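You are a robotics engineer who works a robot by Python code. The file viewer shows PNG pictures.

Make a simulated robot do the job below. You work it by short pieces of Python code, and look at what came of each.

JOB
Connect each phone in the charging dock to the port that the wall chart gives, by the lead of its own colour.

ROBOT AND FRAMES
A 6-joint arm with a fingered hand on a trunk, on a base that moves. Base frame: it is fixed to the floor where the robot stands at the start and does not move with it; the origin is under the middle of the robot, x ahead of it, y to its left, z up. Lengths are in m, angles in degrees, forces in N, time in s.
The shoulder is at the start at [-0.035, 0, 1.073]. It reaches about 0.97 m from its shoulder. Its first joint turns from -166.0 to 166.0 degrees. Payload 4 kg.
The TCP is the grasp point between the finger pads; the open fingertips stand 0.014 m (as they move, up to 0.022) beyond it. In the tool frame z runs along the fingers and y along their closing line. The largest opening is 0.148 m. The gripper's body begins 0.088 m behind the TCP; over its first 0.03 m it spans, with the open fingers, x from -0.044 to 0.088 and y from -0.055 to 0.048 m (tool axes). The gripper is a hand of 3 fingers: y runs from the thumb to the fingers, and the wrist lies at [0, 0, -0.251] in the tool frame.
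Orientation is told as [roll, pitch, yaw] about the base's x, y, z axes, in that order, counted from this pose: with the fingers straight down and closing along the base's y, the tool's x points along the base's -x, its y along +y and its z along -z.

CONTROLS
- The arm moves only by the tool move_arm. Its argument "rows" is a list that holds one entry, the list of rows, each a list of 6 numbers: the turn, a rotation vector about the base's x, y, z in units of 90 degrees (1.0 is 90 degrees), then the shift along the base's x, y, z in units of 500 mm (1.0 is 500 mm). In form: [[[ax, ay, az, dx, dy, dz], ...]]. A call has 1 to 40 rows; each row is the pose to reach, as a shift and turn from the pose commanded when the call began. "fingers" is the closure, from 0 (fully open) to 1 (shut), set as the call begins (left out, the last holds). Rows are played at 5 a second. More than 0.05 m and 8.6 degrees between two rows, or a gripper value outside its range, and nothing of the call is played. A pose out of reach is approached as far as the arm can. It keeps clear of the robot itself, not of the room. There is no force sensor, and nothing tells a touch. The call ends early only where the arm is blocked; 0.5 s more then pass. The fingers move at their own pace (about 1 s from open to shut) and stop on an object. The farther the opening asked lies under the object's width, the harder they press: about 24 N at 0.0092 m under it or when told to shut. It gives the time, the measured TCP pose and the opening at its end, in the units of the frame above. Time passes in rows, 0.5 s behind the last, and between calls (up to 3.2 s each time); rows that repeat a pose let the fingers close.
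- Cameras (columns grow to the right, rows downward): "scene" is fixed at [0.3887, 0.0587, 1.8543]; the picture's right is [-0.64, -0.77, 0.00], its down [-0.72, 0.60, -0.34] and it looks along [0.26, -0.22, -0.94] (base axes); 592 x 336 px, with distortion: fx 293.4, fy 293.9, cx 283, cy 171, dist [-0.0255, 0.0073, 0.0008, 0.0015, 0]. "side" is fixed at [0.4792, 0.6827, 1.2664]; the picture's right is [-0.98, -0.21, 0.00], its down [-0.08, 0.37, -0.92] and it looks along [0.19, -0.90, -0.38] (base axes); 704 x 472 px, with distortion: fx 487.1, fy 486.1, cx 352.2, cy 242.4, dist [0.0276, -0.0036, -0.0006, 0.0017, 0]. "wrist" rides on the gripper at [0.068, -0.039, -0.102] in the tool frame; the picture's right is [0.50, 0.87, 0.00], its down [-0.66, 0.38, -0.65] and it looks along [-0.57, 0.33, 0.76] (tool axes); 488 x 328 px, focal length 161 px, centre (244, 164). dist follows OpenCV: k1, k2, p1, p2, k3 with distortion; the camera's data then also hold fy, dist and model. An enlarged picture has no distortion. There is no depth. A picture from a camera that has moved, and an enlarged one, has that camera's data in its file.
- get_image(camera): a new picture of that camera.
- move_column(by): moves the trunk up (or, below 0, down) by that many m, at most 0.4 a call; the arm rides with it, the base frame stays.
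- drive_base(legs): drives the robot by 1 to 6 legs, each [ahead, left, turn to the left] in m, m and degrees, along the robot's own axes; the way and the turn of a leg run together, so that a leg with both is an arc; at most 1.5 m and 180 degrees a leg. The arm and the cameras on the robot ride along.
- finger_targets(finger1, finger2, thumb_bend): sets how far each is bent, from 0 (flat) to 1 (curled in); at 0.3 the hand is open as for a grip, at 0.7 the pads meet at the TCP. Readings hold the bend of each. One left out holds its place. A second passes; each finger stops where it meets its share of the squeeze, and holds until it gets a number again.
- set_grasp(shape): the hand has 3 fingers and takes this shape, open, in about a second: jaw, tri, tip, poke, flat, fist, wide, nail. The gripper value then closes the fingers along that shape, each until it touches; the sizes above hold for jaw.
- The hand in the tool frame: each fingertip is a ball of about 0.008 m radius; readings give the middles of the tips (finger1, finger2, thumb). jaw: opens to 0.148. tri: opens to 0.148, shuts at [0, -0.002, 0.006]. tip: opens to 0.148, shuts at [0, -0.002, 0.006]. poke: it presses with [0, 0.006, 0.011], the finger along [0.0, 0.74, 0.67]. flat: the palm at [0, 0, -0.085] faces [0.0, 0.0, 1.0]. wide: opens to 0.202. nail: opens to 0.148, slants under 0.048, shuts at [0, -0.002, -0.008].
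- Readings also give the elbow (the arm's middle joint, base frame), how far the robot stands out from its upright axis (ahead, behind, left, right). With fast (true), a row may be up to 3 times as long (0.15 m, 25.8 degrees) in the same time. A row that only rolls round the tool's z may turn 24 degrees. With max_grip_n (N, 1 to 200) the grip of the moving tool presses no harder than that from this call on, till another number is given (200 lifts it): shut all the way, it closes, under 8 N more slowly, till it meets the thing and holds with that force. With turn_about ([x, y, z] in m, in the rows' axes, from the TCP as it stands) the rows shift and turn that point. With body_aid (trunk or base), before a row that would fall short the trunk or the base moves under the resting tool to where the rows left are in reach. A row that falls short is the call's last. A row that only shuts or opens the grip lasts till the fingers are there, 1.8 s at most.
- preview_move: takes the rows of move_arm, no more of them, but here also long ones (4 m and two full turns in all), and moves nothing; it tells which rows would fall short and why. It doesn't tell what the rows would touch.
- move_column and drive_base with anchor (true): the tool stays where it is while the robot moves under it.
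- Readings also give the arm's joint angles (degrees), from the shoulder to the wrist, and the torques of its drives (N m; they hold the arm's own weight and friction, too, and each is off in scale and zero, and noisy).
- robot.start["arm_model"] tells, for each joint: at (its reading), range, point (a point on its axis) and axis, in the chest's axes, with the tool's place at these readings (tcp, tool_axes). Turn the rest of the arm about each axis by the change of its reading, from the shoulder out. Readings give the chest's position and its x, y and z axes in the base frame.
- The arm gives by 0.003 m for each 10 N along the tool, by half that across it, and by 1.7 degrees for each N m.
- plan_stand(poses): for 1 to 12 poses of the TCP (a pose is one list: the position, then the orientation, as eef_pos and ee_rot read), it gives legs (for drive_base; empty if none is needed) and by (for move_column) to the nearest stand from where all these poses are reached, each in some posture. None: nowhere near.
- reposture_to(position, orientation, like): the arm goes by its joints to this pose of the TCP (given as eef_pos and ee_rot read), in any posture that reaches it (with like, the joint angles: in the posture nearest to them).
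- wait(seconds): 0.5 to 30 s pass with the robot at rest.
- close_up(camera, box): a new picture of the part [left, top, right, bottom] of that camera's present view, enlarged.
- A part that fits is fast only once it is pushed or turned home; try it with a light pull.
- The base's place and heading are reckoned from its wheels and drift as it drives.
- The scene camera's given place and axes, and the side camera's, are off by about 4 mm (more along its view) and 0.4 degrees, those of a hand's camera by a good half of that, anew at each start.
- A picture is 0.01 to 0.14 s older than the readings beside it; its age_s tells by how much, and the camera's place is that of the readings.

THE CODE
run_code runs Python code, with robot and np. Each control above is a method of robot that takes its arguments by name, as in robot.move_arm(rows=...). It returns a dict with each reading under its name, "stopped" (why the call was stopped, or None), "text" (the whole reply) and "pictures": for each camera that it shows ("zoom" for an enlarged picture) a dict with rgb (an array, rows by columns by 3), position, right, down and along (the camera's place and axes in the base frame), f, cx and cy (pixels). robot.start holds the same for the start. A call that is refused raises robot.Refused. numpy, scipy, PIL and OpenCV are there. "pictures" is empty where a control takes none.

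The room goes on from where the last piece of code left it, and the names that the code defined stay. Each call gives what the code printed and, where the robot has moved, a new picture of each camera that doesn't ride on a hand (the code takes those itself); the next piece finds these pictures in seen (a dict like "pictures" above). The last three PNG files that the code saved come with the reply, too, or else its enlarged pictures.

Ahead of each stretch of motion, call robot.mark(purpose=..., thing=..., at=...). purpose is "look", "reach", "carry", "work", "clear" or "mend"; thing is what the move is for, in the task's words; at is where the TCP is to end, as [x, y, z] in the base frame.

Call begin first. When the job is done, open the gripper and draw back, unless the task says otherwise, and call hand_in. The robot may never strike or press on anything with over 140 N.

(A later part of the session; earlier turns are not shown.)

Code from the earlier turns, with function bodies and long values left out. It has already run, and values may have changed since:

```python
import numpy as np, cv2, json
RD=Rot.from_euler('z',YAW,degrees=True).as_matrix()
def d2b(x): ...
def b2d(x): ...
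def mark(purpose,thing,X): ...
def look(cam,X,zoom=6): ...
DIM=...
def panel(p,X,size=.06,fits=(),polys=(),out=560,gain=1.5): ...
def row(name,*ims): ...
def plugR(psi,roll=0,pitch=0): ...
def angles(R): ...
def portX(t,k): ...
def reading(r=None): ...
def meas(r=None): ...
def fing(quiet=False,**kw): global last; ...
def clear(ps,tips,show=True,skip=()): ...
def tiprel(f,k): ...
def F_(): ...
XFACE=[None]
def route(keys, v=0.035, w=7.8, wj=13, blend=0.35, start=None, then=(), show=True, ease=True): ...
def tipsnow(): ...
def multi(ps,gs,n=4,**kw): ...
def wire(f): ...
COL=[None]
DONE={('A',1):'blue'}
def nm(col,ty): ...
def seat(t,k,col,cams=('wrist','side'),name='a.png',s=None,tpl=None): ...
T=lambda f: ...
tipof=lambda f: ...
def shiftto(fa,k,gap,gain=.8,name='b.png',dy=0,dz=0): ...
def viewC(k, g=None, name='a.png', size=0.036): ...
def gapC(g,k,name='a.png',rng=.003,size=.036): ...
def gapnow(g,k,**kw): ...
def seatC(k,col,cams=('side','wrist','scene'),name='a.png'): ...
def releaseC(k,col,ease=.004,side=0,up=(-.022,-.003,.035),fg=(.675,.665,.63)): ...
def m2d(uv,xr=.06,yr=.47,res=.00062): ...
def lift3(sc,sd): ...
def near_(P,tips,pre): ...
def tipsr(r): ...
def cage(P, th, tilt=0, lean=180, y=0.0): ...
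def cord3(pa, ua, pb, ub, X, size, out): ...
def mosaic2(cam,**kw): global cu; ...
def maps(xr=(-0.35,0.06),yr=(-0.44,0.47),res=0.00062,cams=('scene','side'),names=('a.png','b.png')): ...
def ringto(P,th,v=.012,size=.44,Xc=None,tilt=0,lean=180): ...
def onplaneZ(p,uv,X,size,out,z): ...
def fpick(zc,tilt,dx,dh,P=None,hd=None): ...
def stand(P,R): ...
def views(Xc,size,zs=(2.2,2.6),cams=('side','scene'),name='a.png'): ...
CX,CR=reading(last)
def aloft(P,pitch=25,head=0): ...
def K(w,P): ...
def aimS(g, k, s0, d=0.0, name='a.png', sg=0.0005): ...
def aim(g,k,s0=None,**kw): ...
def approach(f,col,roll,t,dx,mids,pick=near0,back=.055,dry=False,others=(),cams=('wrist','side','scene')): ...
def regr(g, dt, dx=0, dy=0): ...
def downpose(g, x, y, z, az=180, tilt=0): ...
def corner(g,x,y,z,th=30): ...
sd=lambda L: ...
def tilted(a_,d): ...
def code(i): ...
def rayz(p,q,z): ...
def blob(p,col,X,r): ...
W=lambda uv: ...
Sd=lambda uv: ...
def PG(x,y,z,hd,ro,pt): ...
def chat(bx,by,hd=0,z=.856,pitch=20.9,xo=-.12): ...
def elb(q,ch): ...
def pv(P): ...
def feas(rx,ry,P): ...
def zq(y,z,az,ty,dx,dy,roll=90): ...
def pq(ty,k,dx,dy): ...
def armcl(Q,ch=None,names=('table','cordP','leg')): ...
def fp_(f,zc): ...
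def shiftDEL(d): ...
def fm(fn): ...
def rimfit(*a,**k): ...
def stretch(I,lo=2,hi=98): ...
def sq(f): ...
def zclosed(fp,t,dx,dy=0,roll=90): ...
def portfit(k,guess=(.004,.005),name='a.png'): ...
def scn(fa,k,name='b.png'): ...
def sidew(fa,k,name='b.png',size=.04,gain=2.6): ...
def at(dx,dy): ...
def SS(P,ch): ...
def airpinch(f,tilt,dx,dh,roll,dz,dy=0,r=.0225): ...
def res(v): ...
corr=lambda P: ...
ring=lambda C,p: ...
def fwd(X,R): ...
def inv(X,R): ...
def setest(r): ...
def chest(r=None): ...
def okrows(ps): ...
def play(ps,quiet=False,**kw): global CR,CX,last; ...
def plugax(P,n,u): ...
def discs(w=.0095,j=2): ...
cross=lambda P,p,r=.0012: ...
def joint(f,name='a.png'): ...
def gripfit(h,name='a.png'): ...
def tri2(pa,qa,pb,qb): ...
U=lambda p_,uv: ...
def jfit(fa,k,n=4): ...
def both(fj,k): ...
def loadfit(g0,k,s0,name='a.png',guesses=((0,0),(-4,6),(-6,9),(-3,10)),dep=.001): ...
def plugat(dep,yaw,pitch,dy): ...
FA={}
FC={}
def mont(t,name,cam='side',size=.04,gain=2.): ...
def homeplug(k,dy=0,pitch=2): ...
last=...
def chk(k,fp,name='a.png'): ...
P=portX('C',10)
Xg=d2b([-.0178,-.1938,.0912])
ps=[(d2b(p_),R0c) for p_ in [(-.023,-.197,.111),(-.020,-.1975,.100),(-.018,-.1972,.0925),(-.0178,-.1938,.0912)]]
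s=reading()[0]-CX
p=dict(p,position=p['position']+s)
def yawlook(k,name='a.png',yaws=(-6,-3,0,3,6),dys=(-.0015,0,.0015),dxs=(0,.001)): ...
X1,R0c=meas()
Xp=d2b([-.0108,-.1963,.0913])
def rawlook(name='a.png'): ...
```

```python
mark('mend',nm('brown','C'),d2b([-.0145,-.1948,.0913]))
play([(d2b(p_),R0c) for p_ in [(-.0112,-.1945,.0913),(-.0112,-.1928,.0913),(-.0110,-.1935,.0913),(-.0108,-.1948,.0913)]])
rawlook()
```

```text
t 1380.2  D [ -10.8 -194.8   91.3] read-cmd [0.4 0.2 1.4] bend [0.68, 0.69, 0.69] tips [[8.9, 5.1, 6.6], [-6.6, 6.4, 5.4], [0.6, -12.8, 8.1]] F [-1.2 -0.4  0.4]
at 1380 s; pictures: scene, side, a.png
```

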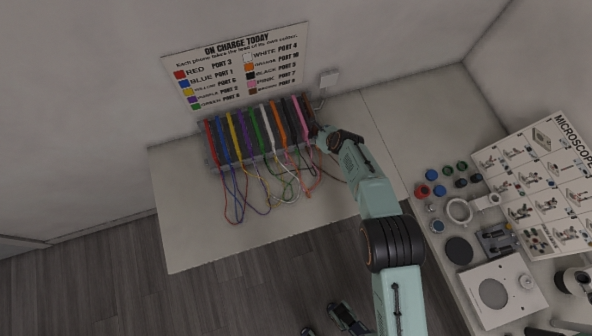

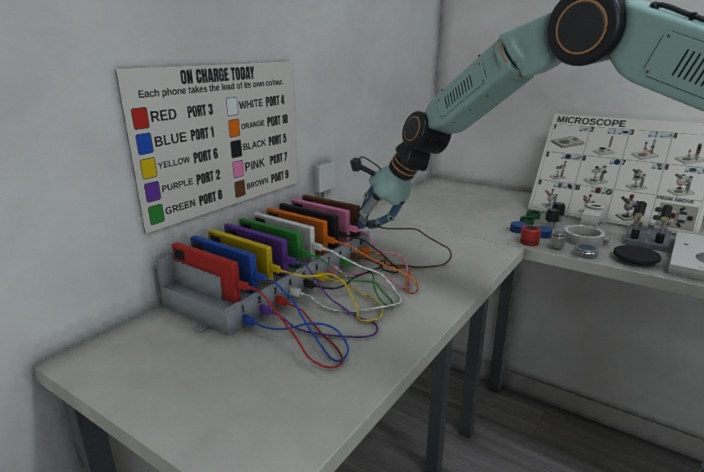

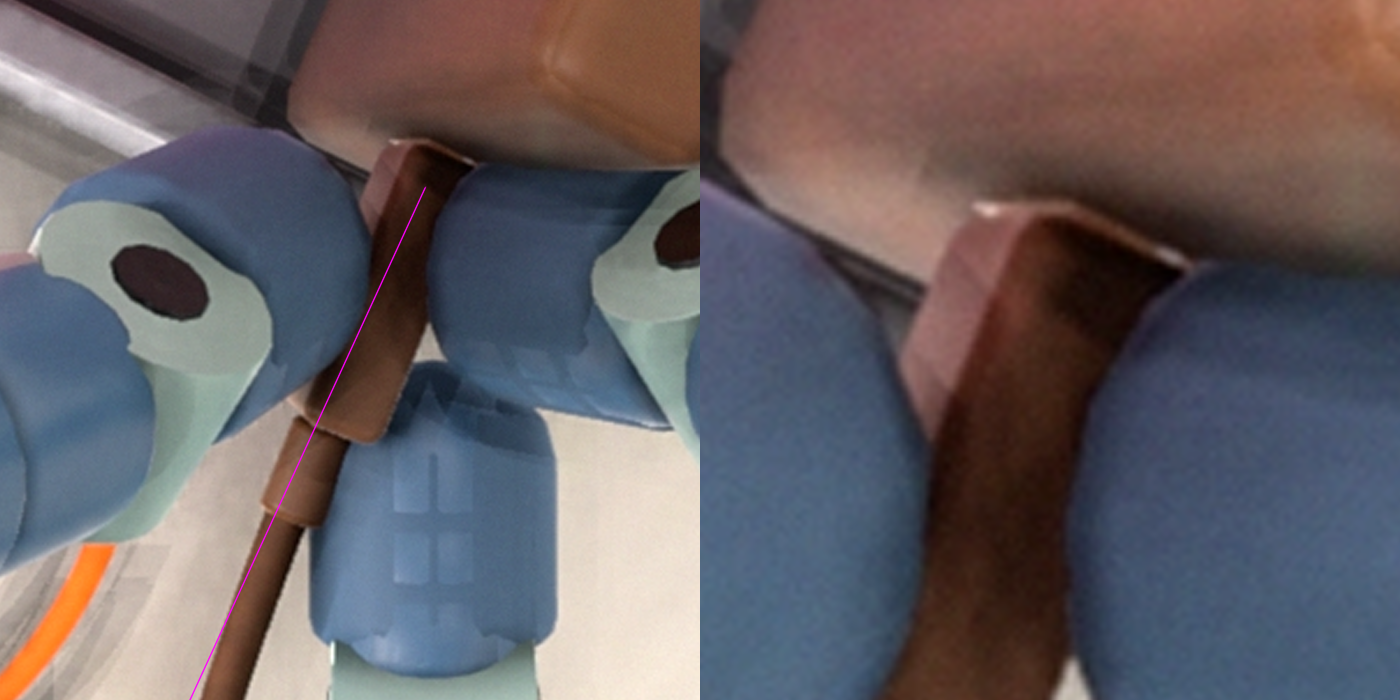

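```python
X1,R0c=meas();mark('clear',nm('brown','C'),X1+RD@np.array([-.014,-.001,.028]))
fing(finger1=.674,finger2=.665,thumb_bend=.635)
T_=tipsnow()
if T_[2][1]<-.0185 and min(T_[0][1],T_[1][1])>.005:
    ps=[(X1+RD@np.array(d_)*1e-3,R0c) for d_ in [(-1.5,-1.3,2),(-5,-1.5,10),(-11,-1.3,22),(-14,-1,28)]]
    play(ps)
    f=seatC(10,'brown',cams=('side','scene'),name=None)
    row('a.png',panel(look('wrist',P,6),P,.022,out=700,gain=2.4),panel(look('side',P,6),P,.022,out=700,gain=2.2))
else: rawlook()
```

```text
t 1381.8  D [ -10.8 -194.8   91.3] read-cmd [-0.4 -0.6 -1.2] bend [0.7, 0.66, 0.62] tips [[5.4, 3.6, 6.4], [-14.3, 5.9, 4.8], [-0.5, -23.8, 7.3]] F [ 1.   0.4 -0.6]
at 1382 s; pictures: scene, side, a.png
```

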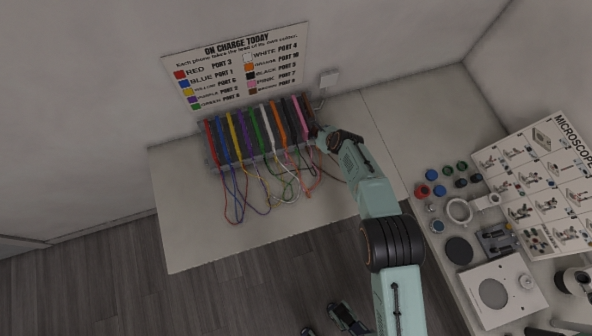

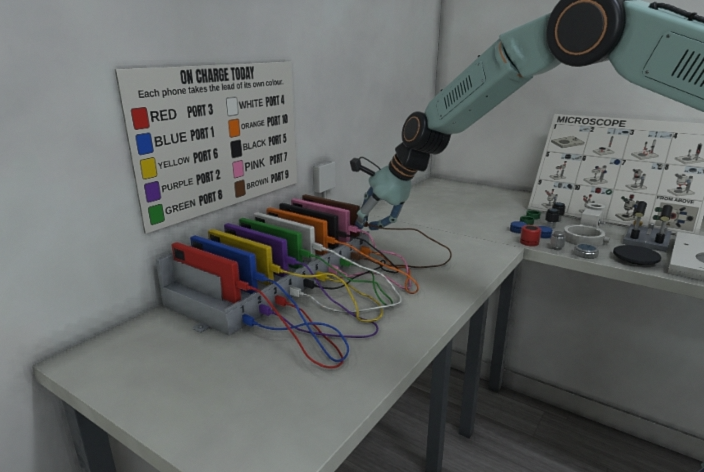

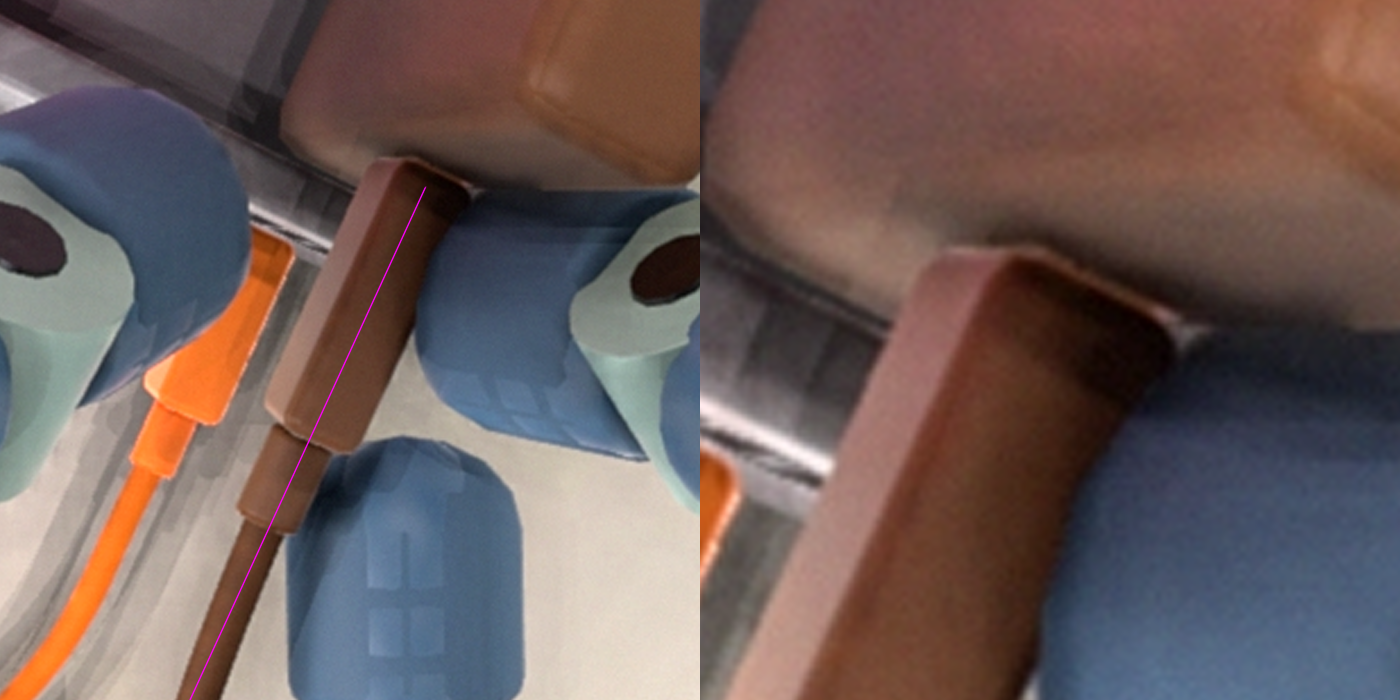

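```python
X1,R0c=meas();mark('clear',nm('brown','C'),X1+RD@np.array([-.020,-.004,.045]))
ps=[(X1+RD@np.array(d_)*1e-3,R0c) for d_ in [(-.3,-3.5,.3),(-3,-4,7),(-9,-4,21),(-16,-4,37),(-20,-4,45)]]
clear(ps,tipsnow());play(ps)
f=seatC(10,'brown',cams=('side','scene'),name=None)
row('a.png',panel(look('wrist',P,6),P-RD[:,0]*.006,.035,out=700,gain=2.4),panel(look('side',P,6),P-RD[:,0]*.006,.035,out=700,gain=2.2))
```

```text
dock:21.6 nail3@0 | ph10:5.5 f1L1@0 | ph10:3.3 nail1@0 | plC10:14.7 f1L1@0 | plC10:1.4 f1L2@0 | coC10:12.2 f2L1@0 | coC10:4.0 f2L2@0 | plC9:1.6 f3L1@0 | plC9:2.1 f3L2@0 | coC9:4.0 f3L1@0 | coC9:4.5 f3L2@0
t 1383.2  D [ -30.8 -198.8  136.3] read-cmd [-1.2 -0.2  0.3] bend [0.67, 0.66, 0.63] tips [[11.8, 6.8, 6.6], [-13.7, 7.2, 5.3], [0.1, -20.6, 6.5]] F [-0.9  0.2  1. ]
seat C 10 depth 6.5 of 6.4 [ 0.8 -0.2] [-2.   1.  89.6] inl 0.98/53
at 1383 s; pictures: scene, side, a.png
```

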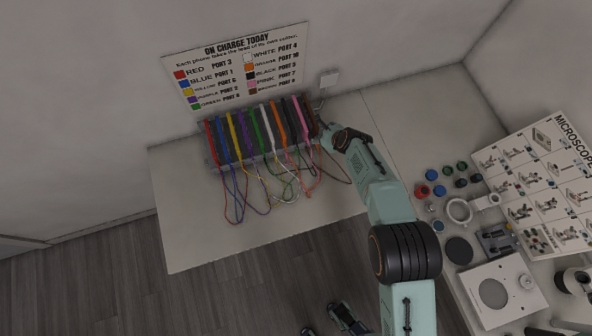

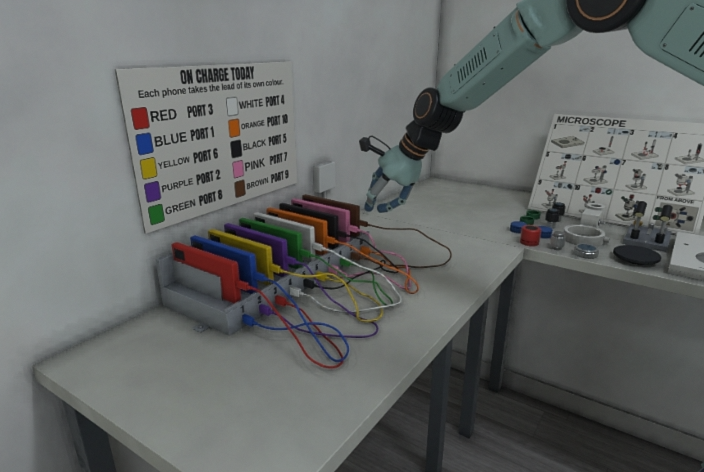

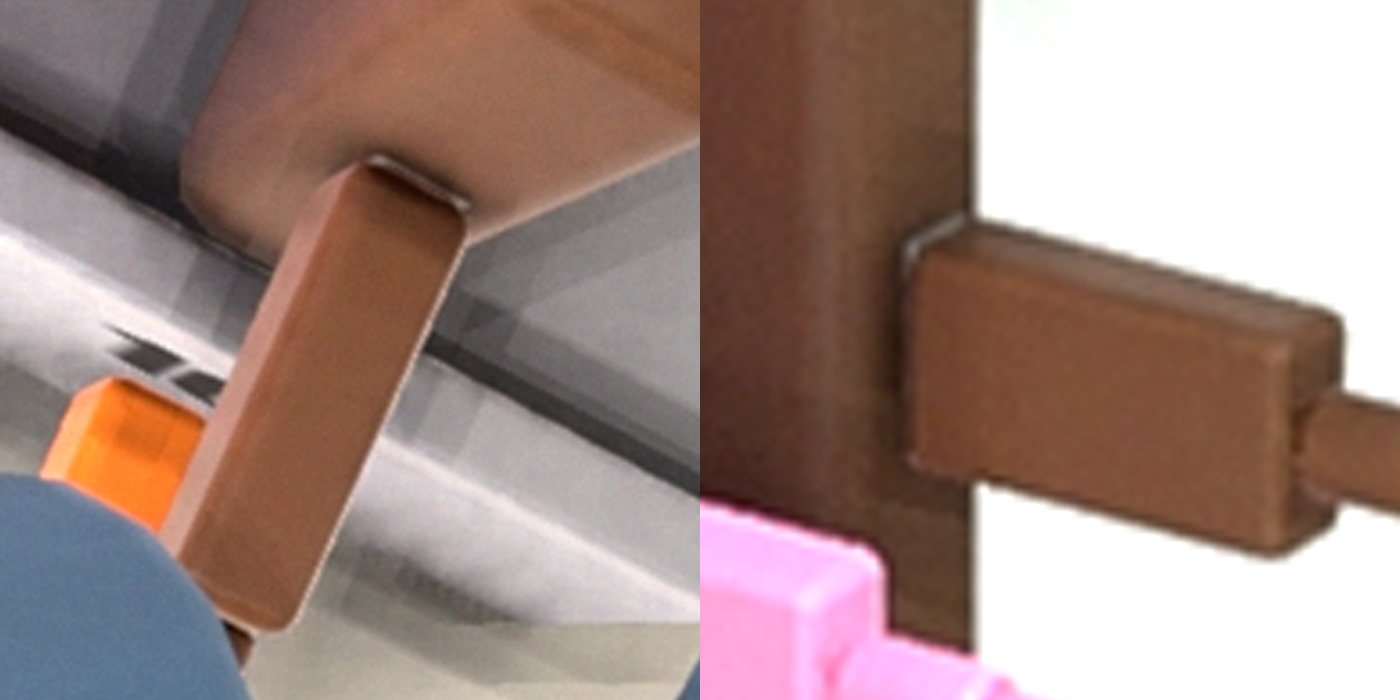

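```python
X0,R0c=meas()
keys=[(d2b([-.06,-.198,.21]),R0c),(d2b([-.22,-.19,.27]),R0c)]
ps,Q=route(keys,v=.04);print(Q.round()[[0,len(Q)//2,-1]],okrows(ps))
t0=np.array(tipsnow());t1=np.array([[.071,.041,.006],[-.071,.041,.006],[0,-.082,.006]]);al=[(X0,R0c)]+ps;mn=1
for tt in (.1,.2,.3,.4,.5,.6,.7,.8,1.,1.2):
    u=min(1,tt/.85);j=max(0,(tt-.27)/.2);i=int(j);Xp=al[i][0]+(al[i+1][0]-al[i][0])*(j-i)
    mn=min(mn,min(v[0] for v in clear([(Xp,R0c)],list(t0+(t1-t0)*u),show=False).values()))
print('least clearance',round(mn*1e3,1))
if mn>.008 and okrows(ps):
    mark('clear',nm('brown','C'),ps[-1][0]);play(ps,fingers=0.0)
    for k in range(1,11): FA[k]=seat('A',k,DONE[('A',k)],cams=('side','scene'),name=None)
    for k in range(1,11): FC[k]=seatC(k,DONE[('C',k)],cams=('side','scene'),name=None)
    mont('A','a.png');mont('C','b.png');views([-.05,0,.05],.62,zs=(1.9,2.2),name='c.png')
```

```text
rows 9 keys [[28, 22, 55], [26, 25, 57], [42, 20, 37]] later []
[[ 35.  49.  74.  28.  22.  55.]
 [ 37.  30.  94.  32.  23.  49.]
 [ 40.  15. 114.  42.  20.  37.]] True
least clearance 16.5
t 1385.4  D [-220. -190.  270.] read-cmd [ 0.8 -1.  -0.2] bend [0.3, 0.3, 0.31] tips [[70.3, 40.9, 6.2], [-70.2, 40.8, 5.7], [0.0, -81.9, 6.9]] F [-12.6  -0.8  16.1]
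seat A 1 depth 8.9 of 9.0 [0.6 0.6] [ 0.7  1.6 86.8] inl 0.62/99 [[-0.0, 0.0, 0.0]]
seat A 2 depth 9.5 of 9.0 [-0.4 -0.4] [-0.2 -1.  87.9] inl 0.78/92 [[0.0, -0.0, 0.0]]
seat A 3 depth 9.0 of 9.0 [1.3 1. ] [ 2.1  2.5 85.8] inl 0.69/97 [[0.0, 0.1, 0.0]]
seat A 4 depth 9.0 of 9.0 [0.3 0.1] [ 2.7 -0.5 90.4] inl 0.87/95 [[0.0, -0.2, 0.0]]
seat A 5 depth 9.3 of 9.0 [-0.2  0.1] [ 0.6  0.3 85.5] inl 0.77/95 [[0.0, -0.3, 0.0]]
seat A 6 depth 9.2 of 9.0 [0.2 0.2] [-0.1  0.  91. ] inl 0.75/89 [[0.0, 0.0, -0.0]]
seat A 7 depth 8.9 of 9.0 [0.2 0.3] [-0.5  1.2 87.1] inl 0.90/94 [[0.0, -0.0, 0.0]]
seat A 8 depth 9.3 of 9.0 [0.5 0.3] [ 2.4 -0.4 88.7] inl 0.67/92 [[0.1, 0.0, 0.0]]
seat A 9 depth 9.5 of 9.0 [0.4 0.3] [ 0.3  0.5 89. ] inl 0.81/89 [[0.0, 0.1, -0.0]]
seat A 10 depth 9.5 of 9.0 [0.3 0.3] [ 0.2  0.1 89.6] inl 0.81/90 [[0.1, 0.1, -0.0]]
seat C 1 depth 6.8 of 6.4 [-0.2 -0.2] [ 1.7 -0.  89.9] inl 0.63/95
seat C 2 depth 6.8 of 6.4 [ 0.3 -0.2] [-1.9 -0.6 90.4] inl 0.59/91
seat C 3 depth 7.0 of 6.4 [-0.1 -0.5] [-5.5 -1.3 91.3] inl 0.57/90
seat C 4 depth 6.4 of 6.4 [0.8 0.2] [-0.9  0.  90.3] inl 0.62/93
seat C 5 depth 6.8 of 6.4 [-0.8  0.2] [-0.6  2.2 91.4] inl 0.68/94
seat C 6 depth 6.7 of 6.4 [0.3 0.2] [-3.6  1.7 90.7] inl 0.79/91
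seat C 7 depth 6.9 of 6.4 [-0.4  0.2] [-2.   0.2 88.4] inl 0.60/89
seat C 8 depth 7.1 of 6.4 [1.3 0.5] [ 0.   0.6 88. ] inl 0.90/91
seat C 9 depth 6.6 of 6.4 [0.3 0.3] [ 0.2  2.8 89.6] inl 0.84/90
seat C 10 depth 6.9 of 6.4 [1.2 0. ] [ 0.5  2.1 89. ] inl 0.99/90
at 1385 s; pictures: scene, side, a.png, b.png, c.png
```

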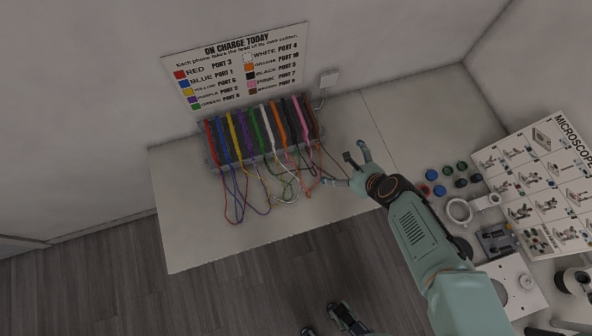

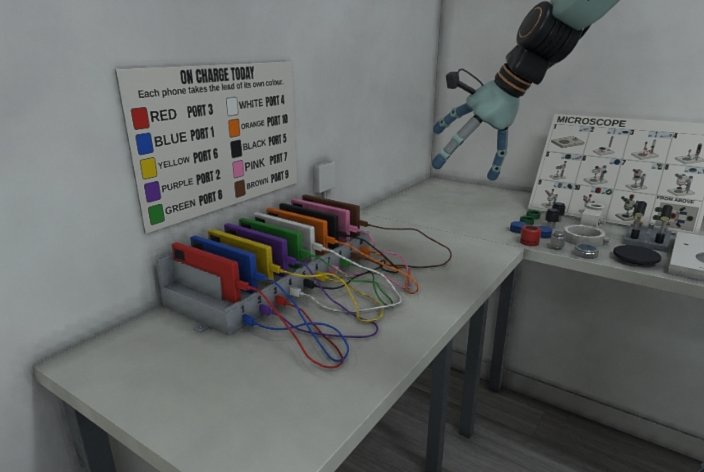

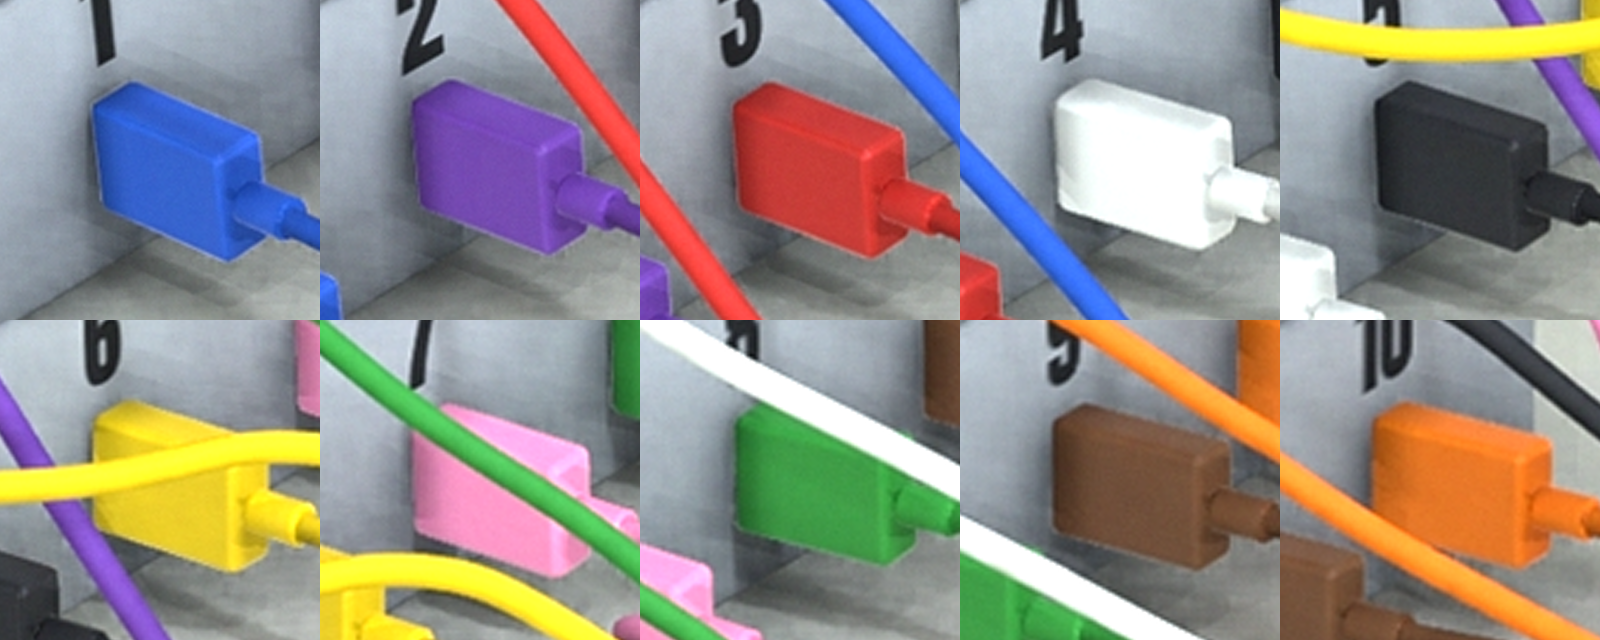

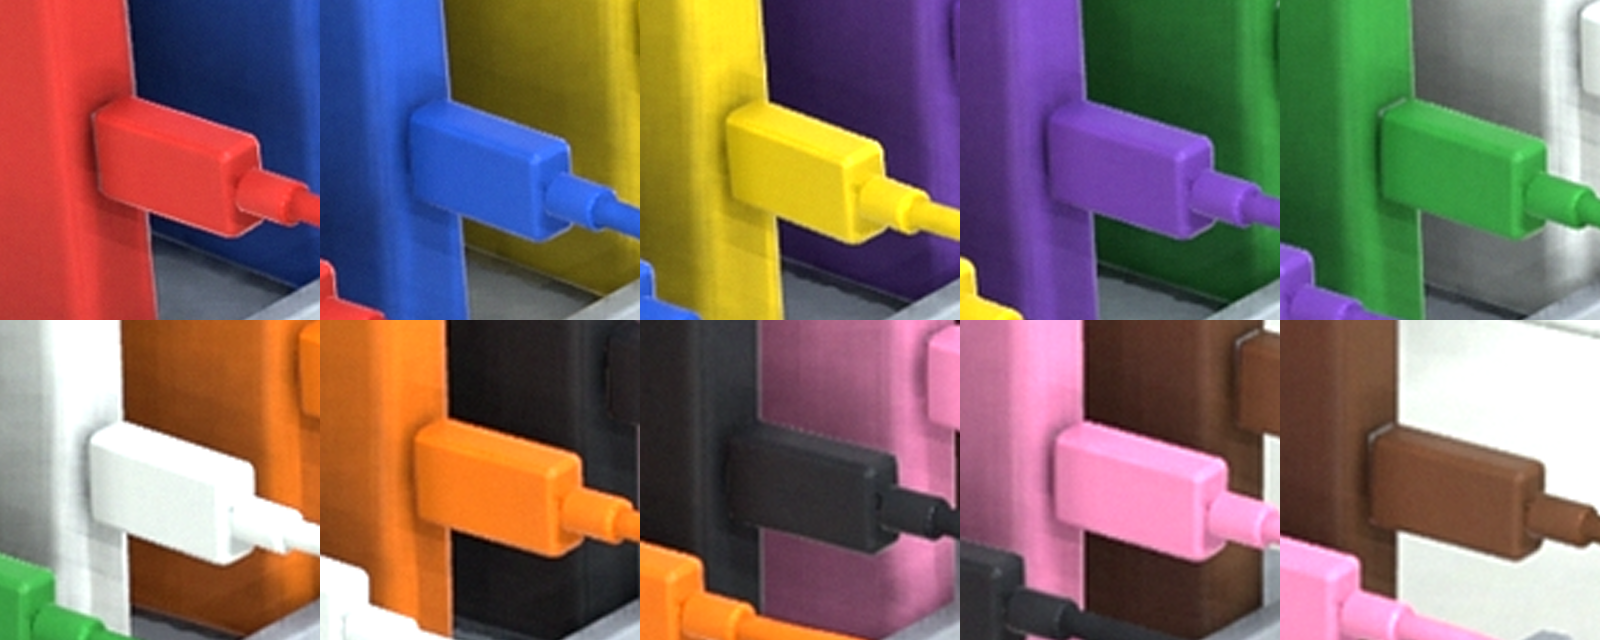

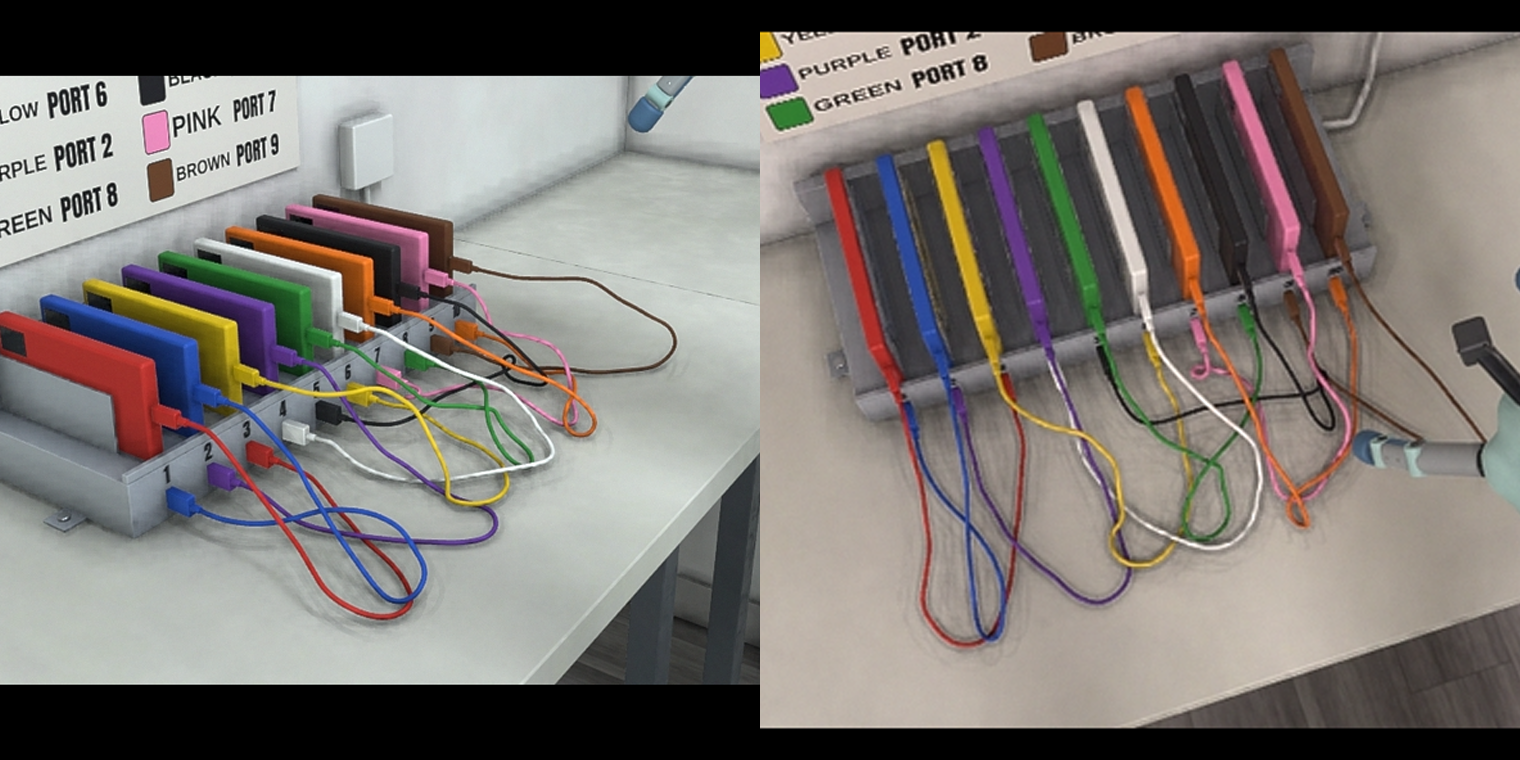

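Request:
hand_in()

```text
Handed in.
```

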